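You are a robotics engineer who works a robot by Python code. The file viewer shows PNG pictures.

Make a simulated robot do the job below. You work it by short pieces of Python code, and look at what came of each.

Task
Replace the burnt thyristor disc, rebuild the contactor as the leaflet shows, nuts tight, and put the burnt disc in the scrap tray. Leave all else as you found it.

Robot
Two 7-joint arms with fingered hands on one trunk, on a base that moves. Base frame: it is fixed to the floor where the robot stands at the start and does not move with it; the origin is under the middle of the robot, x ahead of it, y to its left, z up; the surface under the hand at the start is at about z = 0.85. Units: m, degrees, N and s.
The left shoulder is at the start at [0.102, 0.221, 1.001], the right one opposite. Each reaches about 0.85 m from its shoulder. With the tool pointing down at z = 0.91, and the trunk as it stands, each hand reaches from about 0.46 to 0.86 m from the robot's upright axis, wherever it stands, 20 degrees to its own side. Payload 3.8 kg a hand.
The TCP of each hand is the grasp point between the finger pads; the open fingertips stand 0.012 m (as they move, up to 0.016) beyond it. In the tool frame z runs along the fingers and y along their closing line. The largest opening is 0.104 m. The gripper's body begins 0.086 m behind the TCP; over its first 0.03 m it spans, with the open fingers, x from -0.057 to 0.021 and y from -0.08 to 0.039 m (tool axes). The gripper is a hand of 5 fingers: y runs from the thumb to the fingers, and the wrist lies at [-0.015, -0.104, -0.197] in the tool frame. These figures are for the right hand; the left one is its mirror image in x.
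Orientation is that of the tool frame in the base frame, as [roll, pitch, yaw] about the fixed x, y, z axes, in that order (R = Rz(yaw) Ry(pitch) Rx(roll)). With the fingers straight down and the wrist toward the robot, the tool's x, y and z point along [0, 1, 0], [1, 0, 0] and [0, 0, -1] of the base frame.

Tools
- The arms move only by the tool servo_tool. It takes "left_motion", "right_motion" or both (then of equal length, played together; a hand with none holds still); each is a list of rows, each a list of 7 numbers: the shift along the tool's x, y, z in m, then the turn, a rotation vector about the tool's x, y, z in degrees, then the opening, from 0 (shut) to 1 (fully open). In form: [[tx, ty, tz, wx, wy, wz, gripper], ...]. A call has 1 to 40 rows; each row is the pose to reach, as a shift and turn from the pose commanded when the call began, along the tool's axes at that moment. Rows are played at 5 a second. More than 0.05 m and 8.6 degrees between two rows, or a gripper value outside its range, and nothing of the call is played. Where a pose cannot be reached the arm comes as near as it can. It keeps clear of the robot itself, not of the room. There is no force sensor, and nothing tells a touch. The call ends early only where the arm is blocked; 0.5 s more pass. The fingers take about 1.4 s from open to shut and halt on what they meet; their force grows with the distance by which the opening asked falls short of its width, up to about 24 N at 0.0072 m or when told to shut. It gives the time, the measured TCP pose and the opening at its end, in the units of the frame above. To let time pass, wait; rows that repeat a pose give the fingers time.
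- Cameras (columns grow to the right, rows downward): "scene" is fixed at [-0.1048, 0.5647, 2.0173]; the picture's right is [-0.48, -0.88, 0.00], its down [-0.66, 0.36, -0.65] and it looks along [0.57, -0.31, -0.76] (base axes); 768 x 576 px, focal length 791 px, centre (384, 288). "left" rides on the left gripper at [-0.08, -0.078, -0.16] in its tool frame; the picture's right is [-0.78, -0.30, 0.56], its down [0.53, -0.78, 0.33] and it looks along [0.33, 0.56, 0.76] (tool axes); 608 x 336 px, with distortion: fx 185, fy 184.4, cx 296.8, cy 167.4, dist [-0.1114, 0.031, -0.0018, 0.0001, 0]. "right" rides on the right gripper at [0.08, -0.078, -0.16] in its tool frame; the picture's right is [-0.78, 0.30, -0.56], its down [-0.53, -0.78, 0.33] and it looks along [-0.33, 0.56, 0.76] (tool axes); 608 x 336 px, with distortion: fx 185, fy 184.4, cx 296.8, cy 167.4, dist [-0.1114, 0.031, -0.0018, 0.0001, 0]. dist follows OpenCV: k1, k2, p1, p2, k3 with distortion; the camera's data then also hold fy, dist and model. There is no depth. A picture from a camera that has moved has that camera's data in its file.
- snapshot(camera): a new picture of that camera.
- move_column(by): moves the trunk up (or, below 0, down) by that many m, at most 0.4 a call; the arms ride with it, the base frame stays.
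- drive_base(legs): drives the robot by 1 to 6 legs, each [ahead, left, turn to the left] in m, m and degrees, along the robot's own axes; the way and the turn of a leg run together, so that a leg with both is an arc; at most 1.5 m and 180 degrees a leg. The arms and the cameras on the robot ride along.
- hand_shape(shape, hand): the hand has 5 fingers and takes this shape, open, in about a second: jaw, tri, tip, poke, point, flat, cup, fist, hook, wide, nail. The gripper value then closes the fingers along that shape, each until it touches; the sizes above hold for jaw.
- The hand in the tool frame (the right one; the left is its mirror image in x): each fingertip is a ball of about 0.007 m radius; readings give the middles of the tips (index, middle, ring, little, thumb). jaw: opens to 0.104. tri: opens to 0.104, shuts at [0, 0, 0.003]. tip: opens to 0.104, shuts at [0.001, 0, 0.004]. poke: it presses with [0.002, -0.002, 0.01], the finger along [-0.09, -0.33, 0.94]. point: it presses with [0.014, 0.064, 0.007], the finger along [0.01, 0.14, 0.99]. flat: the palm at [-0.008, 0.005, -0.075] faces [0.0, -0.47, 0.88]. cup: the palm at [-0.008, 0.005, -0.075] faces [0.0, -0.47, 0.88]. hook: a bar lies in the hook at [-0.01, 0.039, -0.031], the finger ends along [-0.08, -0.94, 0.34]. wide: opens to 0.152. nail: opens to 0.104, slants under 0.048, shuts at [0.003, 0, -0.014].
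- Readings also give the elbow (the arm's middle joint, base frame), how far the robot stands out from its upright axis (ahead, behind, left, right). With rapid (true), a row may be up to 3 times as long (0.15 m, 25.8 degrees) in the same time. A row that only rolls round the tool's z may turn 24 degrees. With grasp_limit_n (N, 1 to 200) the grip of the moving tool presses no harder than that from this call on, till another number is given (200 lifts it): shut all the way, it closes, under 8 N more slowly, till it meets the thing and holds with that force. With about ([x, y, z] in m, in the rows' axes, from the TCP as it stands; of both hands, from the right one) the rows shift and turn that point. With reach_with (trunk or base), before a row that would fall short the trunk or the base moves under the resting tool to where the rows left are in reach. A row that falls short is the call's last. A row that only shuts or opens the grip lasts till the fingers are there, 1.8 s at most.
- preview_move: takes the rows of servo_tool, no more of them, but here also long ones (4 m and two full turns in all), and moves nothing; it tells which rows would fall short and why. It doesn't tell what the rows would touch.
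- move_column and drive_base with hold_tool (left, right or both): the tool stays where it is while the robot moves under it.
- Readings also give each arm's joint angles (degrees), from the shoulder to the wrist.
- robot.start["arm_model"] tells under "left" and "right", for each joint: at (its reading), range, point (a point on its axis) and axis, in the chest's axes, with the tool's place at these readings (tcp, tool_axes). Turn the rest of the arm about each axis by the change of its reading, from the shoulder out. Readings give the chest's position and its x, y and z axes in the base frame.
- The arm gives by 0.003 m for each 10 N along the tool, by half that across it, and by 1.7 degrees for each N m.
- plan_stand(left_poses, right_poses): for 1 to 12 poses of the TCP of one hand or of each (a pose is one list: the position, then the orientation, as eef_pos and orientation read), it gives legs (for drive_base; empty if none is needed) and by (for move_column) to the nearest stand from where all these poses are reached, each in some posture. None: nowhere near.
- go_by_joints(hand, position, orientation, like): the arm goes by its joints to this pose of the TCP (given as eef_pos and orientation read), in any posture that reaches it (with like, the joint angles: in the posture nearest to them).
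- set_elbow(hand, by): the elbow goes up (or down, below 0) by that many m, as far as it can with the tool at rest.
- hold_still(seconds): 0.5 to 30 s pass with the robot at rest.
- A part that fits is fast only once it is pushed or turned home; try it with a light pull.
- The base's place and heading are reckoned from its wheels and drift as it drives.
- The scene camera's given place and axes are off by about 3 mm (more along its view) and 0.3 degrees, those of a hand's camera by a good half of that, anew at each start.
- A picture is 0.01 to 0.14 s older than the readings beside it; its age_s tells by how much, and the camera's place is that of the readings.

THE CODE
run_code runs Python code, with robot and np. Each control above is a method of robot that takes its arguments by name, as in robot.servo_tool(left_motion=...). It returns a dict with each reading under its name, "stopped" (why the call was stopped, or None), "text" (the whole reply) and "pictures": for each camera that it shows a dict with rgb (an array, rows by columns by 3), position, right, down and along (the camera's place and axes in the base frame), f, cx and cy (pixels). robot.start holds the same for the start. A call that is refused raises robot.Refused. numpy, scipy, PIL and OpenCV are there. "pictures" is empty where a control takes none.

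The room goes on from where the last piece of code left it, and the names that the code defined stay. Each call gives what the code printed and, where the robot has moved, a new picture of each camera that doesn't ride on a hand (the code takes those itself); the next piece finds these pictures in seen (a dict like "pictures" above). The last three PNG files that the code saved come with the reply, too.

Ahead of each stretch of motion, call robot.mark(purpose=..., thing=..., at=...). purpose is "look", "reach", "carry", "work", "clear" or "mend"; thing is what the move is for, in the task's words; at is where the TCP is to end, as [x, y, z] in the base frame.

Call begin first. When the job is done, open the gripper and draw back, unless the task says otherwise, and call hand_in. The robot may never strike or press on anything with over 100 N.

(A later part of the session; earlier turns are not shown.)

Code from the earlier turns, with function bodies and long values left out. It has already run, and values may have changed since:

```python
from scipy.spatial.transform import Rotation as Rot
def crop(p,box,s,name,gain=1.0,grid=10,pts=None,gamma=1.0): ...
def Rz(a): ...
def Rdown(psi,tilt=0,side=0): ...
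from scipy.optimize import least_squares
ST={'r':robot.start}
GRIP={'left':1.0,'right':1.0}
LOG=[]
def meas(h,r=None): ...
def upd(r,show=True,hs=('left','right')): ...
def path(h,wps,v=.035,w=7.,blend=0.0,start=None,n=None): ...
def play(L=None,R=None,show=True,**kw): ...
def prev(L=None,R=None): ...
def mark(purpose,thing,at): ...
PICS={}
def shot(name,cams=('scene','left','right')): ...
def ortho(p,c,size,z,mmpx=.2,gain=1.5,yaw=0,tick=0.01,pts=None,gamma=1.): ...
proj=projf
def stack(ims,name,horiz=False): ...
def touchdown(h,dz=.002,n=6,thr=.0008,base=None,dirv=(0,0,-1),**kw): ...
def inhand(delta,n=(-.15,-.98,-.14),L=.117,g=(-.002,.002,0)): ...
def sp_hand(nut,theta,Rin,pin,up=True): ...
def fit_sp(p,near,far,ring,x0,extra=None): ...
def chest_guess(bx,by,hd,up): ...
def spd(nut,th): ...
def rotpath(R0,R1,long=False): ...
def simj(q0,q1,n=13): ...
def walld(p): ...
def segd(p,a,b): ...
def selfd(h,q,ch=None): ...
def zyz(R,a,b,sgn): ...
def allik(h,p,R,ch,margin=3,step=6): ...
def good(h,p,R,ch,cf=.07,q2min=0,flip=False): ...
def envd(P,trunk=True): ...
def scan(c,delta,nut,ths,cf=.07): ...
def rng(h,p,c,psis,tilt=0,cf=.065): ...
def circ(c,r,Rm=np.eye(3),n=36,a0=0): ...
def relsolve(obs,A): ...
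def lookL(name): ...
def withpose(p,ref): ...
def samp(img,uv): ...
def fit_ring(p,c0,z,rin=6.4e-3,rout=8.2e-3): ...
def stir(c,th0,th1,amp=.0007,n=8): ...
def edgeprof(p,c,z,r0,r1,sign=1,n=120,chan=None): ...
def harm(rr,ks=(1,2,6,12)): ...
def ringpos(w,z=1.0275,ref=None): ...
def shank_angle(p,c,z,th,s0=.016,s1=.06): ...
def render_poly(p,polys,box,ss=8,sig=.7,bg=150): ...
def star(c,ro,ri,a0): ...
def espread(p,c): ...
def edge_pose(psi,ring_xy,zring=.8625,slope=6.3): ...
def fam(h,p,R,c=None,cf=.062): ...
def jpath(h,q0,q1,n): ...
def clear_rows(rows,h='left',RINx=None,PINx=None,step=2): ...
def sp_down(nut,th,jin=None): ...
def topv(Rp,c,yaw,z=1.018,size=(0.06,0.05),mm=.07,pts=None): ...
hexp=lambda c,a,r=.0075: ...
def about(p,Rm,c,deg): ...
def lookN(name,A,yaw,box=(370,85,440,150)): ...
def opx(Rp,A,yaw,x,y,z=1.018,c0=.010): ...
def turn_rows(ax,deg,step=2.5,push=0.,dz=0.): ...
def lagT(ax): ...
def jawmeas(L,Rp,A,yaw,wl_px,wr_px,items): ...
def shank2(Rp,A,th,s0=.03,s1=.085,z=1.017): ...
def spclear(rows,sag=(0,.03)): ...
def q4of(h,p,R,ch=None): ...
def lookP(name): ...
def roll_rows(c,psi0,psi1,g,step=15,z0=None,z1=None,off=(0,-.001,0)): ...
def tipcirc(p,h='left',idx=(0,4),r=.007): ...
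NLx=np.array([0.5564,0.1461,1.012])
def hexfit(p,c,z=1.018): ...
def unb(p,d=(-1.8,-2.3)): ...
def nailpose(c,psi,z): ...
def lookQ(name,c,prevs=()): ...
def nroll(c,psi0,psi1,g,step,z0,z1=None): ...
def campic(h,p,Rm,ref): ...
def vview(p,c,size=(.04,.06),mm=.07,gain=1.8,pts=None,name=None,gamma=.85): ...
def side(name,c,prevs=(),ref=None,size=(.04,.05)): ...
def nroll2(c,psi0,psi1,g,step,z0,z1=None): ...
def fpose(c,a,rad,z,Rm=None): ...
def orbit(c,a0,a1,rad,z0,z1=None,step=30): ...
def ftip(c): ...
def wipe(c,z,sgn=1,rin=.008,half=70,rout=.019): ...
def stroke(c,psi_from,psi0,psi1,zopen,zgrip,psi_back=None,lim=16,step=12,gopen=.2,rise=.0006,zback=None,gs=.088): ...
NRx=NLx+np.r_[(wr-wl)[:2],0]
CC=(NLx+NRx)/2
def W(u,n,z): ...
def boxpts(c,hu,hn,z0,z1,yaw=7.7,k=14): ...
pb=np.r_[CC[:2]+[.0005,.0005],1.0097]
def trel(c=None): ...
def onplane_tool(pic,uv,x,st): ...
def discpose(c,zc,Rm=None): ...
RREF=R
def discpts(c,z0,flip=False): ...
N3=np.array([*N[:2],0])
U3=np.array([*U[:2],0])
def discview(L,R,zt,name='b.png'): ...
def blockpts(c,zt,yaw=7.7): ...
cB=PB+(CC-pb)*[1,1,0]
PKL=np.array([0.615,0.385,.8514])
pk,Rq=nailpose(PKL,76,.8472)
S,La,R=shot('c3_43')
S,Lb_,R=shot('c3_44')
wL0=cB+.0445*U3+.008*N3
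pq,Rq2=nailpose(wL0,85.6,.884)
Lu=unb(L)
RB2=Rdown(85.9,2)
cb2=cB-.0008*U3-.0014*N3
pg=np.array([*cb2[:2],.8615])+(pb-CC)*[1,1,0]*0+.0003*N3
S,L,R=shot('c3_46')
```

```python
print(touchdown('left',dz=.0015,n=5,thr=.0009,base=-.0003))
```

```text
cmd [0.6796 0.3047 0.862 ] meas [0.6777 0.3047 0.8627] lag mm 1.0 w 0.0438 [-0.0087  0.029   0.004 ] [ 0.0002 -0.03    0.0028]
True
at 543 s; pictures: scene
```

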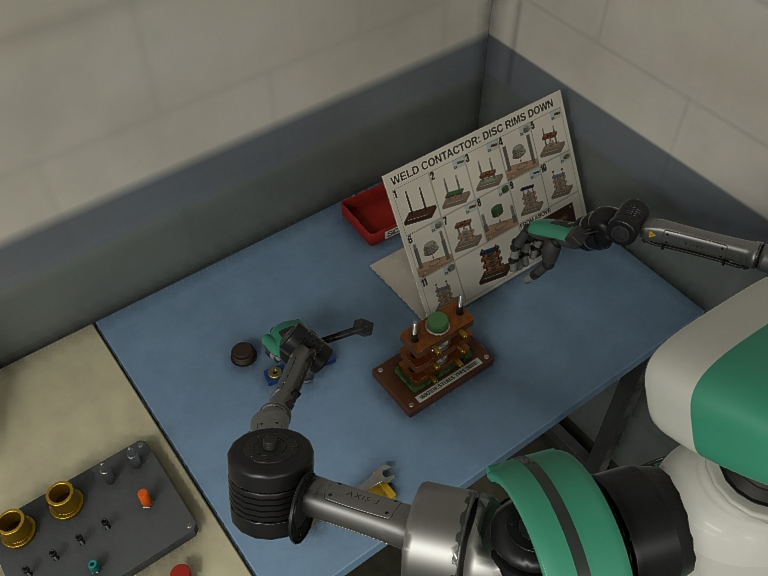

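```python
for x in LOG:
    if 412<x['time_s']<422 or 509<x['time_s']<512: print(x['time_s'],x['left_eef_pos'],x['left_gripper_width'],np.array(x['left_fingertips'])[[0,1,4]].round(4).tolist())
RB3=Rdown(85.9,0)
pg=np.array([.6790,.3047,.8605])
play(L=[(pg,RB3,.36),(pg,RB3,0.)],grasp_limit_n=15)
S,La,R=shot('c3_47'); print(np.array(ST['r']['left_fingertips'])[[0,1,4]].round(4).tolist())
play(L=[(pg+[0,0,.004],RB3,0.),(pg+[0,0,.009],RB3,0.),(pg+[0,0,.014],RB3,0.)])
S,L,R=shot('c3_48'); print(np.array(ST['r']['left_fingertips'])[[0,1,4]].round(4).tolist())
stack([crop(La,(280,140,360,225),8,None,gain=1.6),crop(L,(280,140,360,225),8,None,gain=1.6)],'a.png',True)
crop(R,(70,50,160,120),12,'b.png',gain=1.6)
```

```text
413.0 [0.5633, 0.0989, 1.0102] 0.0235 [[-0.0088, 0.0191, 0.004], [0.009, 0.0186, 0.0039], [0.0, -0.0184, 0.0033]]
414.7 [0.5631, 0.1003, 1.0165] 0.0229 [[-0.0088, 0.0191, 0.004], [0.009, 0.0186, 0.0039], [0.0, -0.0184, 0.0033]]
415.9 [0.5631, 0.0986, 1.0246] 0.0229 [[-0.0088, 0.0191, 0.004], [0.009, 0.0186, 0.0039], [0.0, -0.0184, 0.0033]]
420.2 [0.6789, 0.3077, 0.8727] 0.0224 [[-0.0088, 0.0191, 0.004], [0.009, 0.0186, 0.0039], [0.0013, -0.0185, 0.0031]]
421.3 [0.6804, 0.3055, 0.8642] 0.0226 [[-0.0088, 0.0191, 0.004], [0.009, 0.0186, 0.0039], [0.0013, -0.0185, 0.0031]]
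510.0 [0.6814, 0.3069, 0.8636] 0.0442 [[-0.009, 0.0297, 0.0041], [0.0087, 0.0288, 0.004], [-0.0002, -0.0299, 0.0035]]
511.5 [0.6818, 0.307, 0.8631] 0.0237 [[-0.0084, 0.0176, 0.0038], [0.0092, 0.0193, 0.0034], [-0.0003, -0.019, 0.0018]]
left t=543.9 p=[0.6779 0.3052 0.861 ] o=[179.6   0.   85.9] w=0.0288 q=[80, 56, -106, 78, 55, -35, 54] | err mm [-1.1  0.5  0.5] deg [-0.  -0.4 -0. ]
[[-0.0087, 0.0215, 0.0042], [0.0075, 0.0206, 0.0028], [-0.001, -0.0167, 0.0017]]
left t=545.0 p=[0.6779 0.3046 0.8753] o=[180.    0.   85.9] w=0.0262 q=[82, 57, -105, 79, 56, -37, 53] | err mm [-1.1 -0.1  0.8] deg [0. 0. 0.]
[[-0.0086, 0.0197, 0.0037], [0.0081, 0.0199, 0.0032], [-0.0007, -0.0182, 0.0015]]
at 545 s; pictures: scene, a.png, b.png
```

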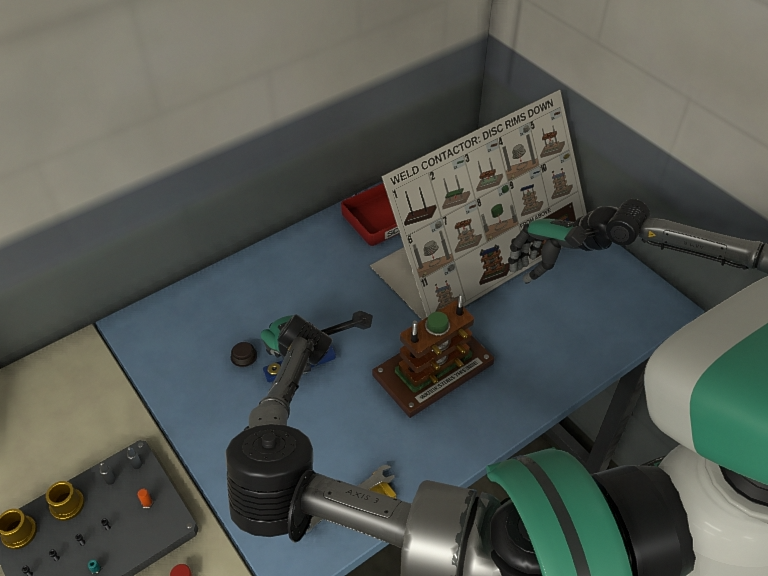

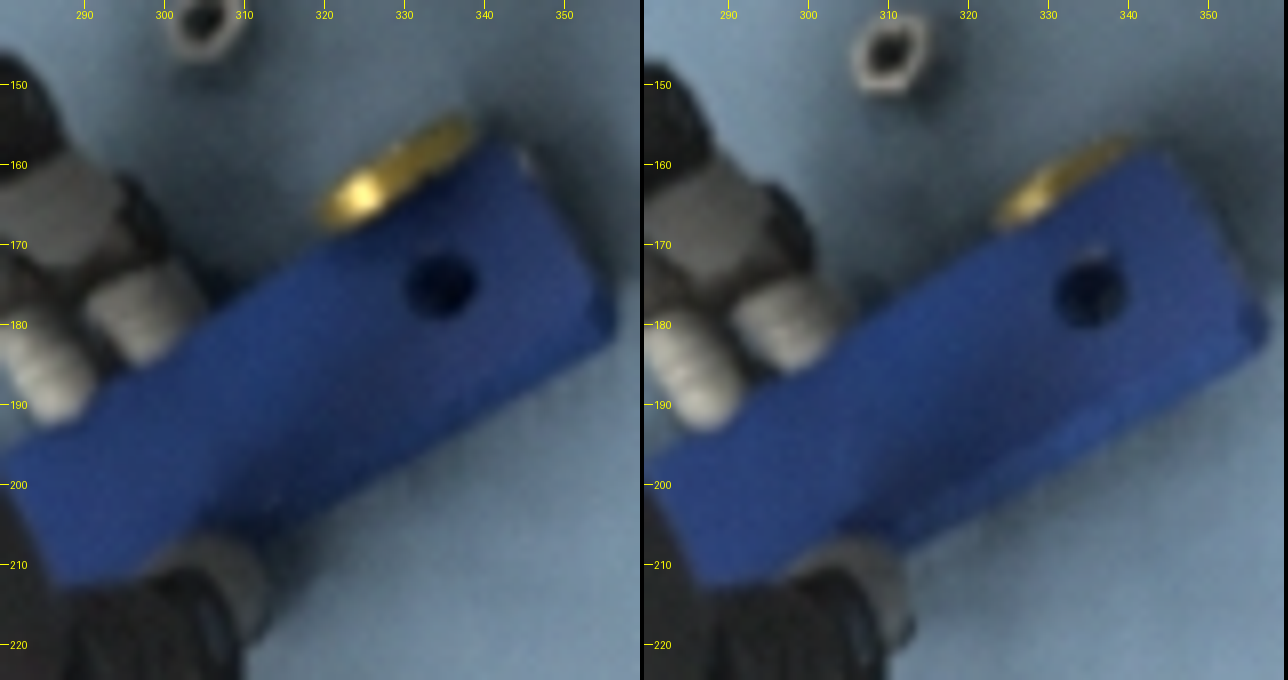

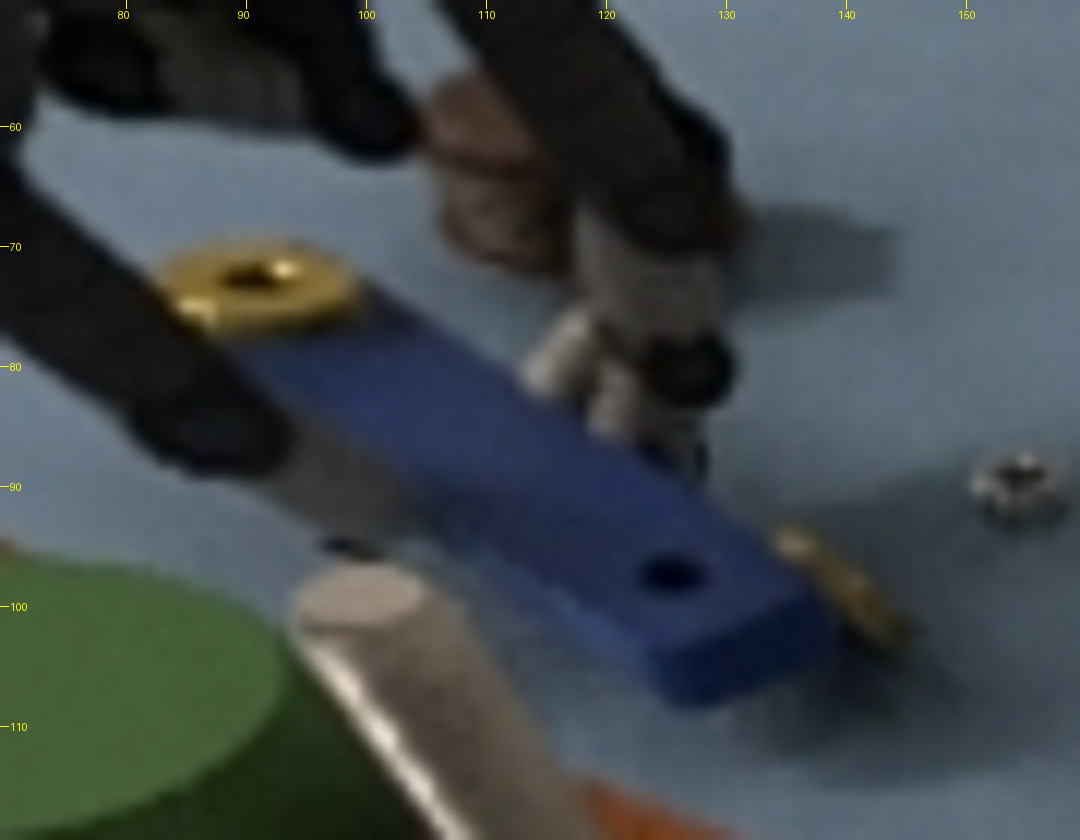

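```python
mark('carry','clamp bar',pb)
play(L=path('left',[(pg+[-.003,0,.06],Rdown(88,0),0.)],v=.014))
S,L2,R=shot('c3_49'); print(np.array(ST['r']['left_fingertips'])[[0,1,4]].round(4).tolist())
stack([crop(L,(280,140,360,225),8,None,gain=1.6),crop(L2,(280,140,360,225),8,None,gain=1.6)],'a.png',True)
crop(R,(50,30,160,120),10,'b.png',gain=1.6)
```

```text
left t=546.4 p=[0.6761 0.3036 0.9199] o=[-180.     0.1   88. ] w=0.0271 q=[85, 60, -103, 85, 57, -44, 53] | err mm [ 0.1 -1.1 -0.6] deg [-0.1  0.  -0. ]
[[-0.0098, 0.0196, 0.0042], [0.0089, 0.0204, 0.0027], [-0.0007, -0.0182, 0.0015]]
at 546 s; pictures: scene, a.png, b.png
```

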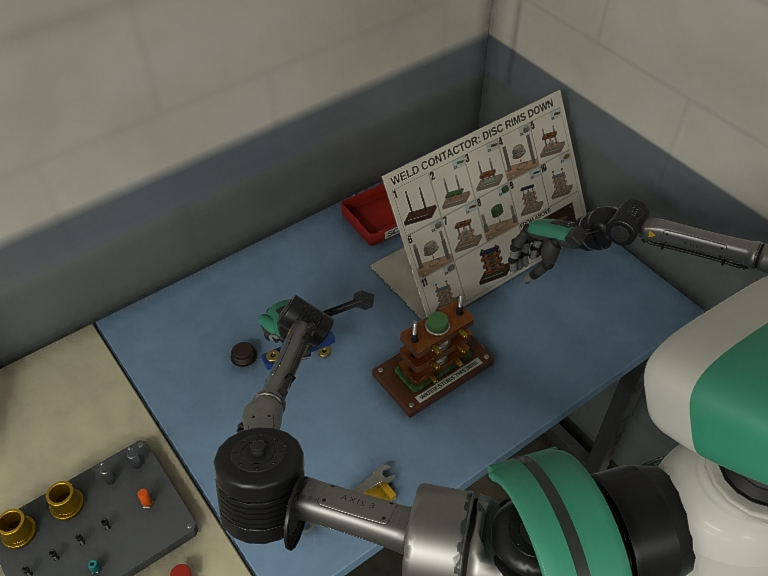

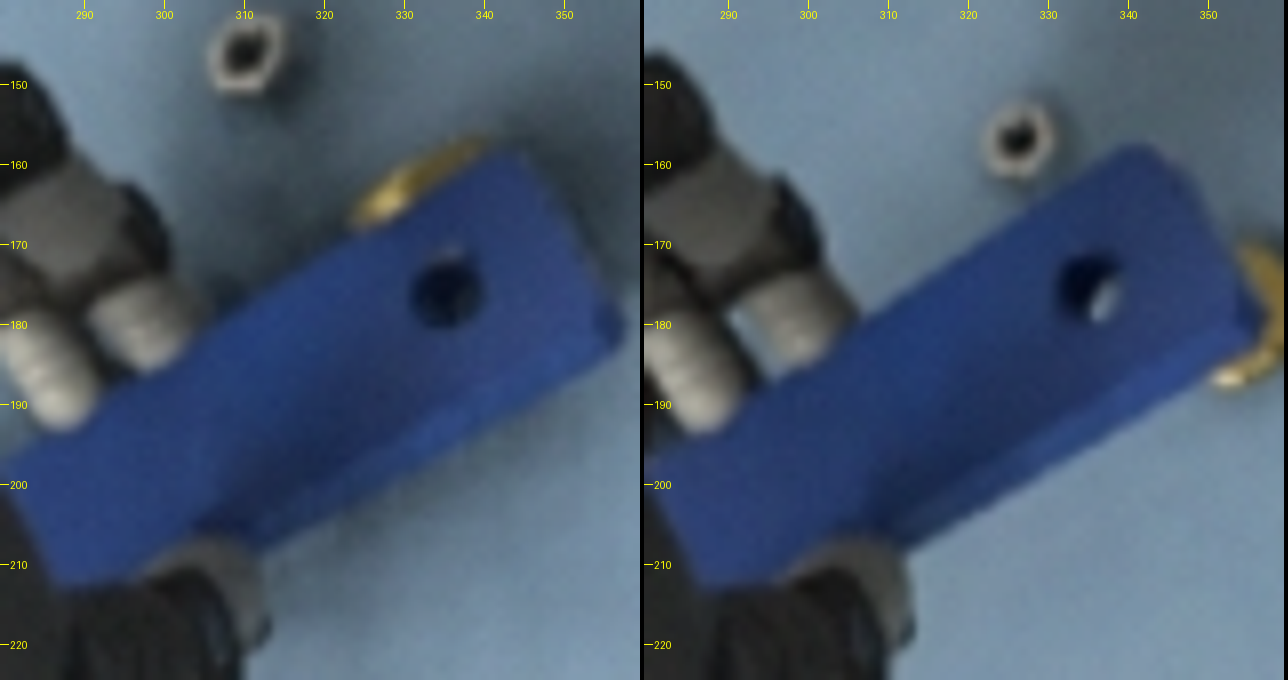

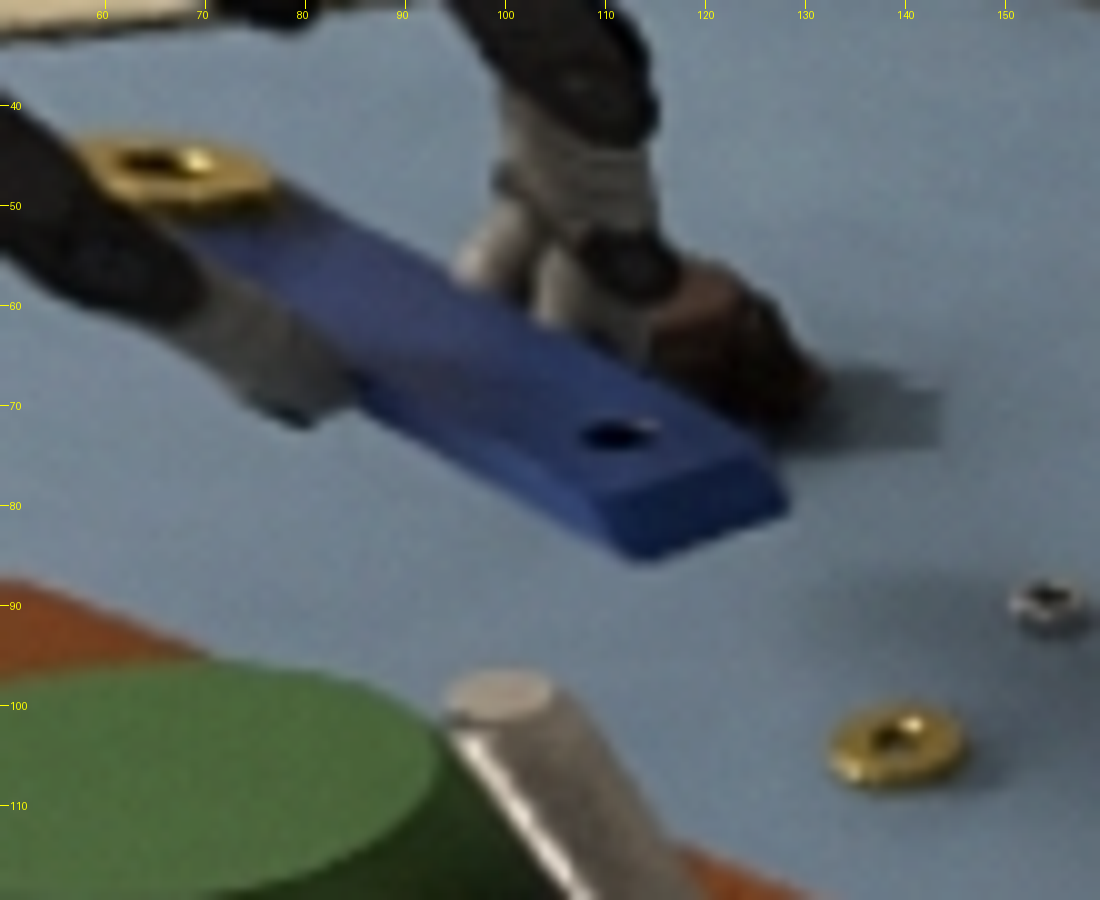

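```python
RB4=Rdown(97.7,1)
ph=np.array([*pb[:2],1.040])
rows=path('left',[(pg+[-.012,-.015,.125],Rdown(91,.5),0.),(np.array([0.635,0.235,1.05]),Rdown(95,1),0.),(np.array([*pb[:2],1.052]),RB4,0.),(ph,RB4,0.,.008)],v=.027,blend=.9)
t=prev(L=rows); print(t[:60])
play(L=rows)
S,L,R=shot('c3_50'); print(np.array(ST['r']['left_fingertips'])[[0,1,4]].round(4).tolist())
stack([crop(L2,(280,140,360,225),8,None,gain=1.6),crop(L,(280,140,360,225),8,None,gain=1.6)],'a.png',True)
crop(R,(0,0,160,150),7,'b.png',gain=1.6)
crop(S,(380,260,500,380),8,'c.png',gain=1.6)
```

```text
every row is in reach
left fingertips at the last pose, as n
left t=549.8 p=[0.5623 0.0988 1.0392] o=[179.1  -0.2  97.8] w=0.0259 q=[98, 43, -99, 110, 54, -83, 91] | err mm [-1.1 -0.1 -0.8] deg [0.2 0.1 0.1]
[[-0.0082, 0.02, 0.0044], [0.0107, 0.0189, 0.0029], [-0.0034, -0.0179, 0.0029]]
at 550 s; pictures: scene, a.png, b.png, c.png
```

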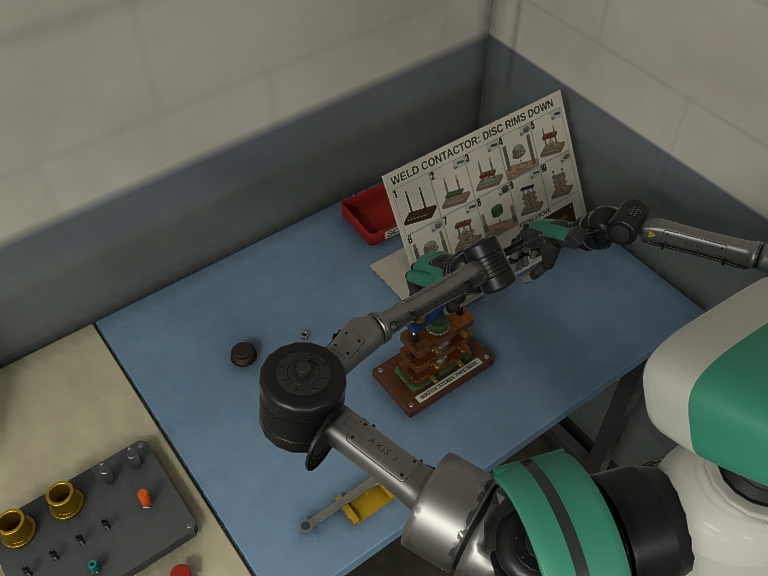

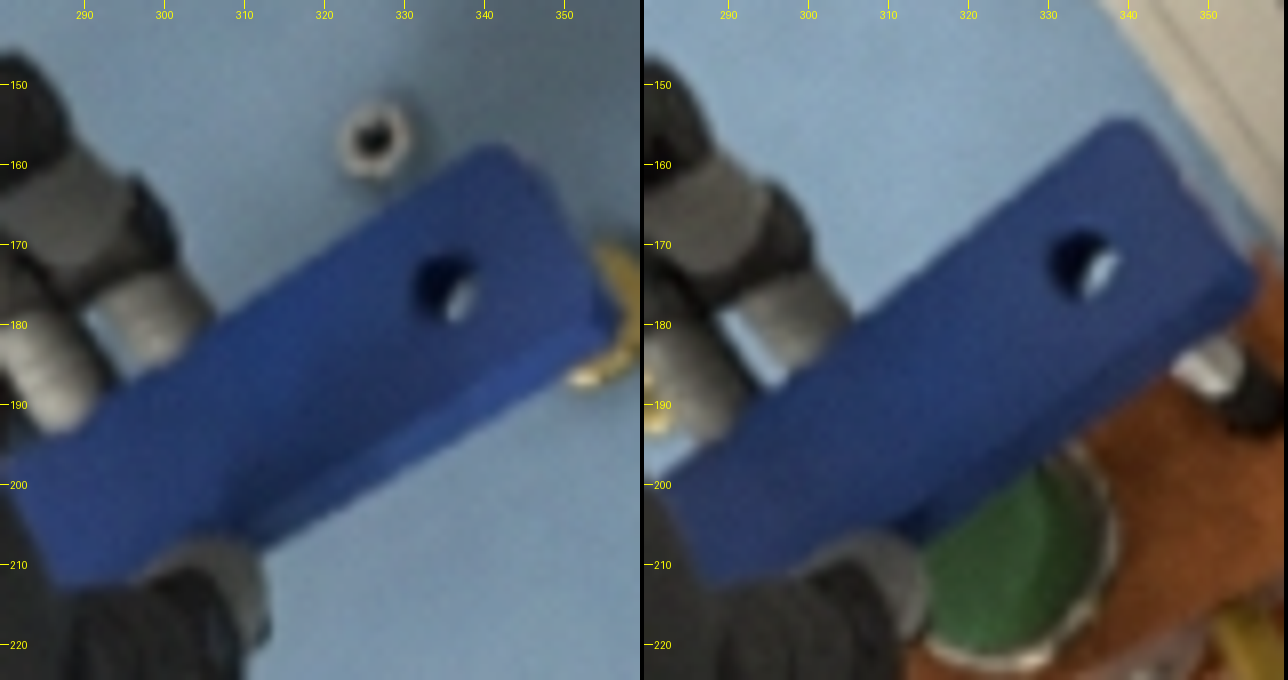

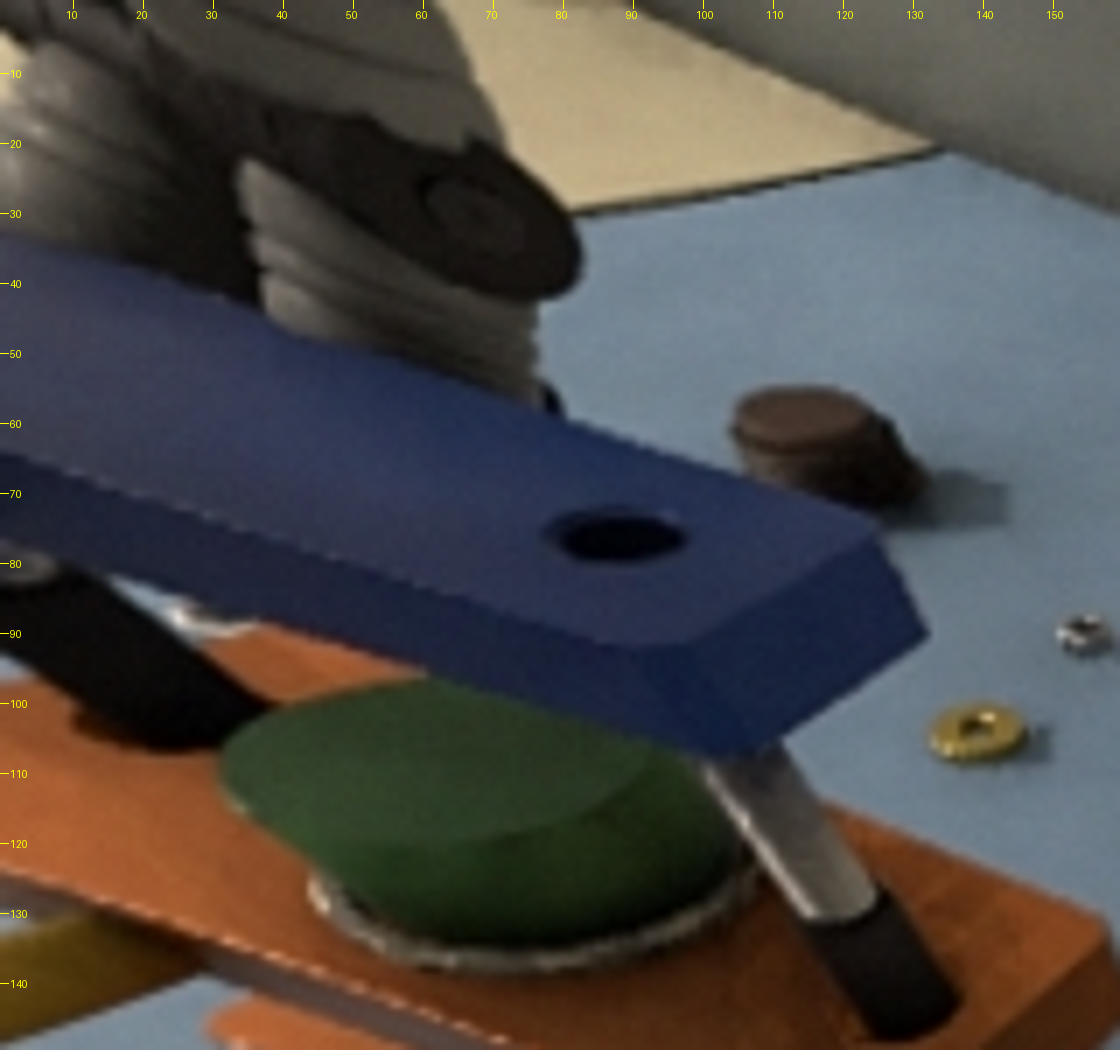

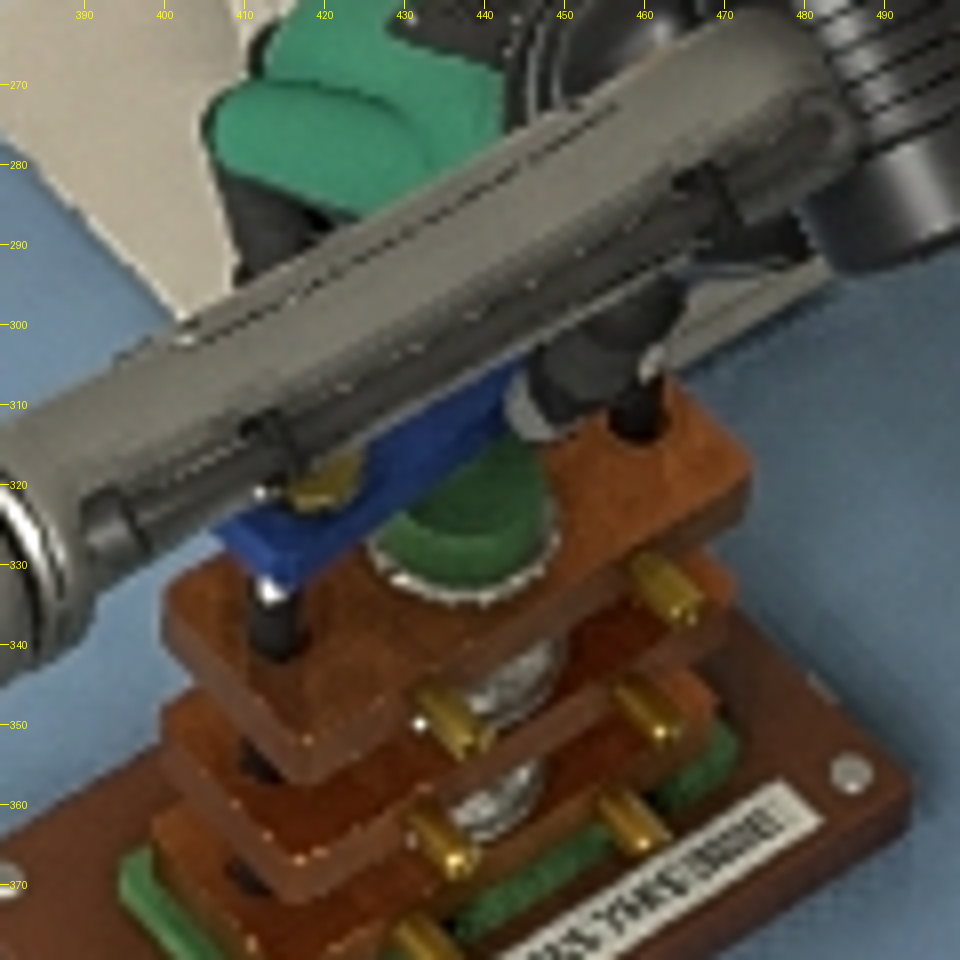

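```python
def linedist(p,A,B,uv):
    P=proj(p,np.linspace(A,B,60)); d=P-np.array(uv); k=np.argmin((d**2).sum(1)); k=min(k,58); t=P[k+1]-P[k]; t/=np.linalg.norm(t)
    return float(t[0]*d[k][1]-t[1]*d[k][0])
def barR(x): return Rz(7.7)@Rot.from_rotvec(np.radians(x[3:6])).as_matrix()
def barP(x,l): return np.array([*CC[:2],1.04])+Rz(7.7)@(np.array(x[:3])/1e3)+barR(x)@(np.array(l)/1e3)
HW,HL,TH=13.,63.,12.
def barfit(obs,x0=np.zeros(6)):
    def res(x):
        o=[]
        for p,kind,uv in obs:
            if kind=='hole': o+=list(proj(p,barP(x,[0,-48.15,0]))[0]-uv); continue
            A,B={'nt':([-HW,-70,0],[-HW,70,0]),'ft':([HW,-70,0],[HW,70,0]),'nb':([-HW,-70,-TH],[-HW,70,-TH]),'et':([-20,-HL,0],[20,-HL,0]),'eb':([-20,-HL,-TH],[20,-HL,-TH])}[kind]
            o.append(linedist(p,barP(x,A),barP(x,B),uv))
        return o
    f=least_squares(res,x0); return f.x,np.round(f.fun,1)
def barpts(x):
    P=[]
    for s in(-1,1):
        for t in np.linspace(-1,1,25): P+=[barP(x,[s*HW,t*HL,0]),barP(x,[-HW,t*HL,-TH])]
        for t in np.linspace(-1,1,7): P+=[barP(x,[t*HW,s*HL,0]),barP(x,[t*HW,s*HL,-TH])]
        for a in np.linspace(0,2*np.pi,14): P.append(barP(x,[4.75*np.cos(a),s*48.15+4.75*np.sin(a),0]))
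    return np.array(P)
Rr=withpose(R,RREF); Lu=unb(L)
obs=[(Rr,'hole',(87.6,75.6)),(Rr,'nt',(2,64.3)),(Rr,'nt',(85,90.5)),(Rr,'ft',(5,33.5)),(Rr,'ft',(118,72)),(Rr,'et',(101,89.5)),(Rr,'et',(122,77)),(Rr,'eb',(109,105.5)),(Rr,'eb',(129,92)),(Rr,'nb',(12,80.5)),(Rr,'nb',(95,105.5)),
     (Lu,'hole',(334.4,172.4)),(Lu,'ft',(284,197)),(Lu,'ft',(334,157.3)),(Lu,'nb',(316,205.8)),(Lu,'nb',(352,181))]
x,f=barfit(obs); print(x.round(2),f)
for s,rod in((-1,NRx),(1,NLx)):
    for z in(0,-TH):
        h=barP(x,[0,s*48.15,z]); print(s,z,'u %.1f n %.1f z %.4f'%((h-rod)@U3*1e3,(h-rod)@N3*1e3,h[2]))
rodp=np.vstack([circ(np.array([*r_[:2],z]),rr_,np.eye(3),12) for r_ in(NRx,NLx) for z,rr_ in((1.0245,.003),(.997,.0055),(.978,.0055))])
crop(R,(0,20,160,150),7,'b.png',gain=1.8,pts=proj(Rr,np.vstack([barpts(x),rodp])))
crop(L,(270,140,370,225),9,'a.png',gain=1.8,pts=proj(Lu,np.vstack([barpts(x),rodp])))
crop(S,(390,290,480,350),12,'c.png',gain=1.8,pts=proj(unb(S,(-.5,-.9)),np.vstack([barpts(x),rodp])))
```

```text
[-1.3   1.55 -1.2  -0.4  -1.67  6.32] [ 0.3  0.8  0.3 -0.1  0.2 -0.6 -0.5 -0.6  0.5 -0.2  0.5  0.  -0.2 -0.3 -0.2 -0.2 -0.8  0.3]
-1 0 u 1.9 n 4.0 z 1.0392
-1 -12.0 u 1.8 n 4.3 z 1.0272
1 0 u 1.2 n -6.5 z 1.0384
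1 -12.0 u 1.2 n -6.2 z 1.0264
at 550 s; pictures: b.png, a.png, c.png
```

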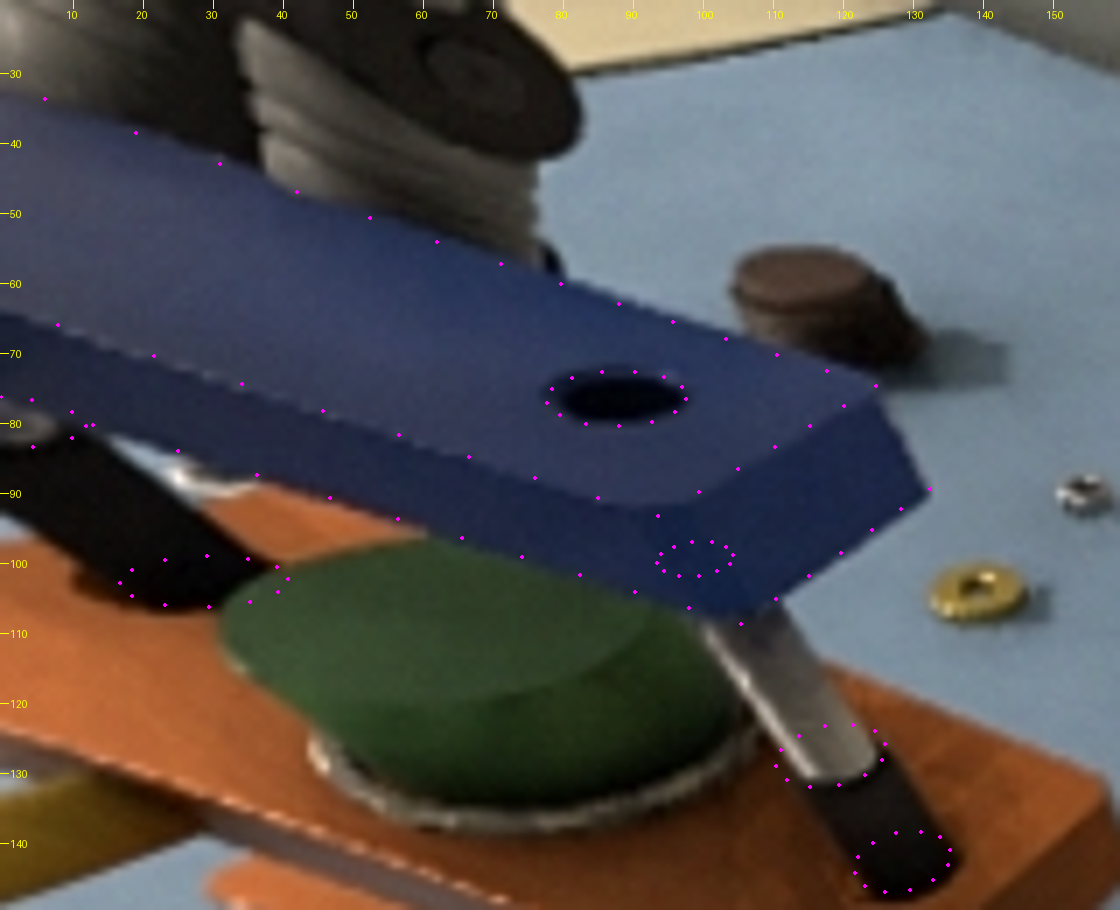

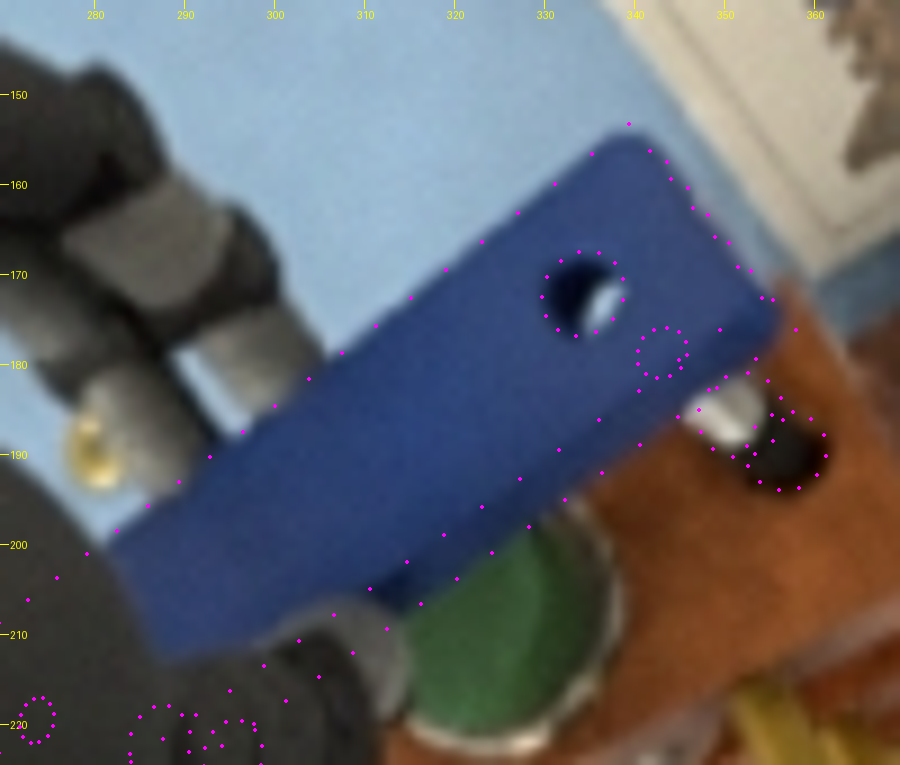

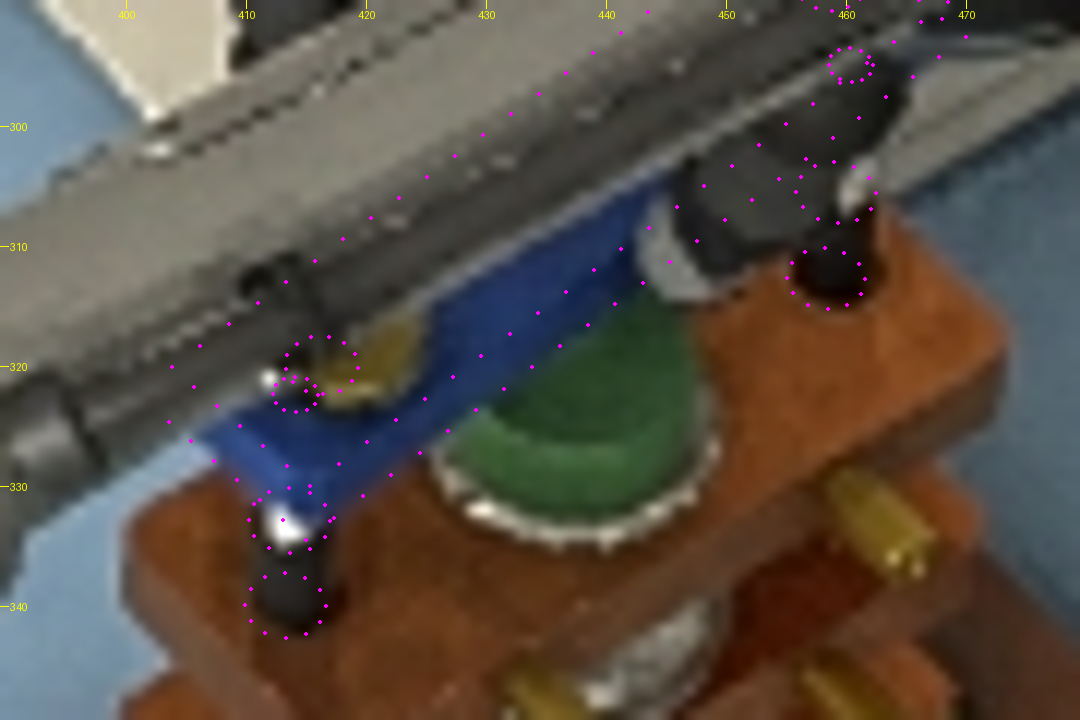

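```python
P45=unb(PICS['c3_45','l'])
cl=cB+.047*U3+.008*N3; cr=cB-.047*U3-.011*N3
stack([ortho(P45,c,(.045,.05),.8634,mmpx=.07,gain=1.8,yaw=-4.1,tick=.005) for c in (cl,cr)],'a.png',True)
print((cl-cr)@Rz(-4.1)*1e3)
P39=unb(PICS['c3_39','l'])
stack([ortho(P39,c,(.045,.05),.8634,mmpx=.07,gain=1.8,yaw=-4.1,tick=.005) for c in (cl,cr)],'b.png',True)
stack([crop(PICS['c3_49','s'],(255,335,295,375),16,None,gain=1.8),crop(PICS['c3_46','s'],(255,352,295,392),16,None,gain=1.8)],'c.png',True)
```

```text
[-0.6241 95.899   0.    ]
at 550 s; pictures: a.png, b.png, c.png
```

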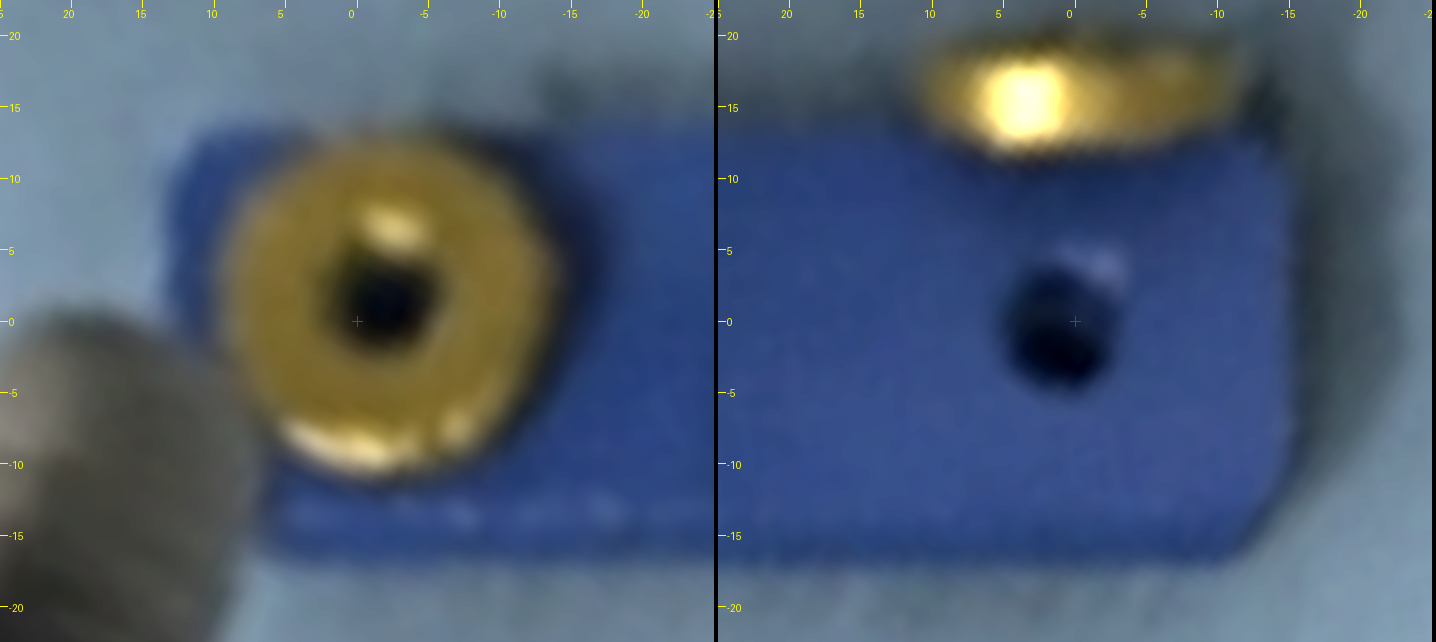

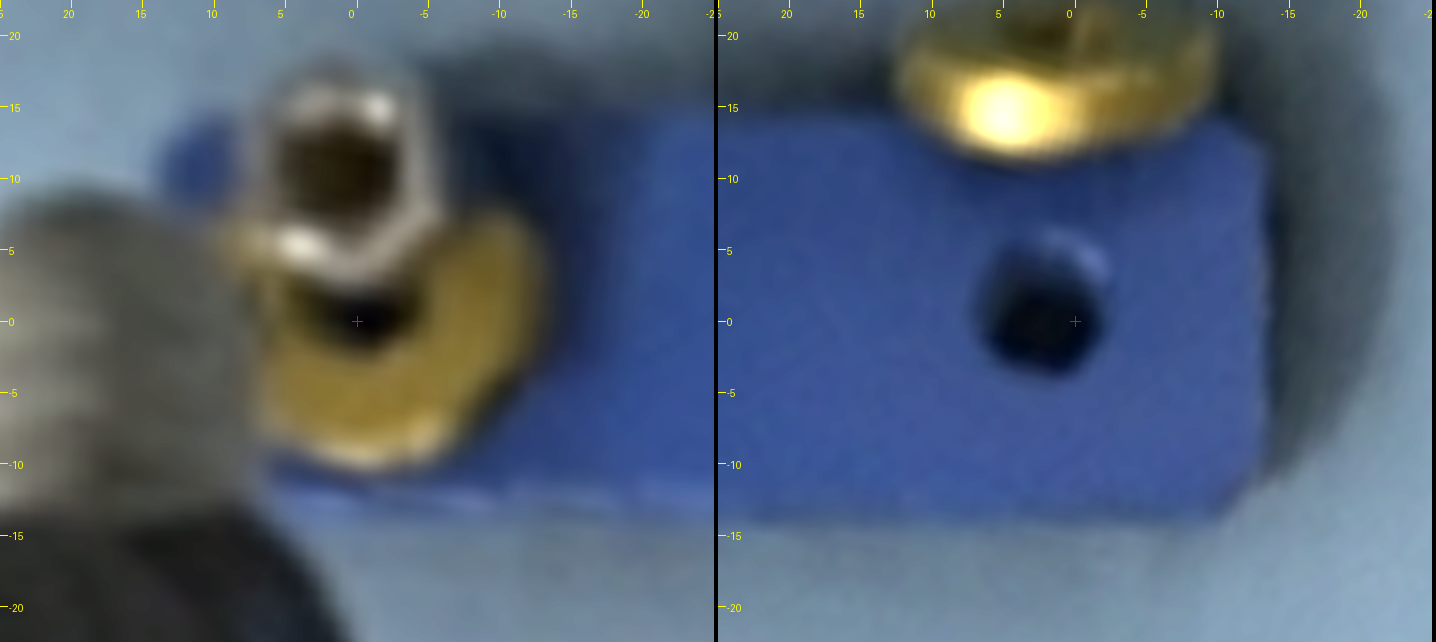

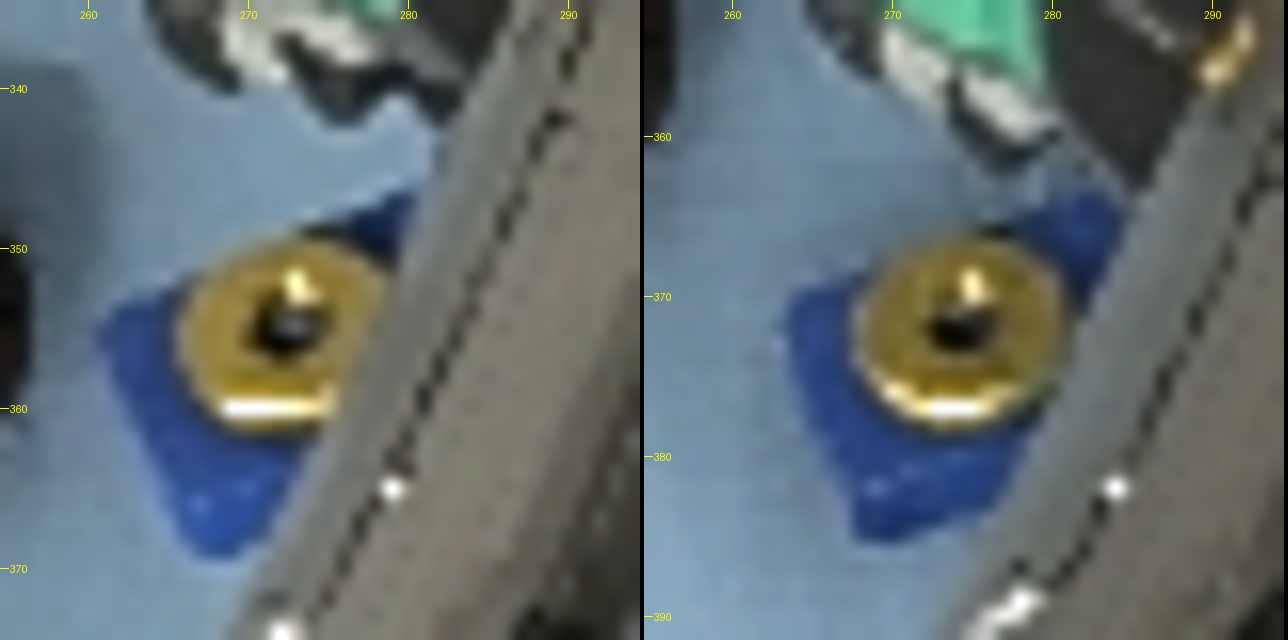

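```python
def wpts(x,du=0,dn=0):
    return np.array([barP(x,[dn+11.75*np.cos(a),48.15+du+11.75*np.sin(a),z]) for a in np.linspace(0,2*np.pi,24) for z in (3.2,)])
Su=unb(S,(-.5,-.9))
i1=crop(S,(400,308,432,340),20,None,gain=1.8,grid=5)
i2=crop(S,(400,308,432,340),20,None,gain=1.8,grid=5,pts=proj(Su,np.vstack([barpts(x),wpts(x)])))
stack([i1,i2],'a.png',True)
# same overlay on the picture where the bar was held over the bench
s49=PICS['c3_49','s']; L49=unb(PICS['c3_49','l']); R49=withpose(PICS['c3_49','r'],RREF)
x0=np.array([*(Rz(7.7).T@(meas('left',s49['state'])[0]-[*CC[:2],1.04])*1e3),0,0,-9.7])
o49=[(L49,'hole',(335.4,175.6)),(L49,'ft',(283,195)),(L49,'ft',(336,160.3)),(L49,'nb',(314,208)),(L49,'nb',(350,187)),(R49,'hole',(111.3,72.8)),(R49,'nb',(90,73)),(R49,'nb',(110,84)),(R49,'ft',(82,50.5)),(R49,'ft',(122,71.5)),(R49,'eb',(118,84)),(R49,'eb',(127,81))]
x49,f=barfit(o49,x0); print(x0.round(1),x49.round(1),f)
stack([crop(s49,(256,340,288,372),20,None,gain=1.8,grid=5,pts=proj(unb(s49,(-.5,-.9)),np.vstack([barpts(x49),wpts(x49)]))),crop(PICS['c3_49','r'],(50,35,82,67),20,None,gain=1.8,grid=5,pts=proj(R49,np.vstack([barpts(x49),wpts(x49)])))],'b.png',True)
```

```text
[ 139.7  188.2 -120.1    0.     0.    -9.7] [ 141.4  188.9 -121.4   -5.9   -1.7  -11.7] [-0.   0.1 -0.6 -0.4  0.2 -0.3  0.5 -0.1  0.5  0.4  0.2  0.3  0.1 -0.3]
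at 550 s; pictures: a.png, b.png
```

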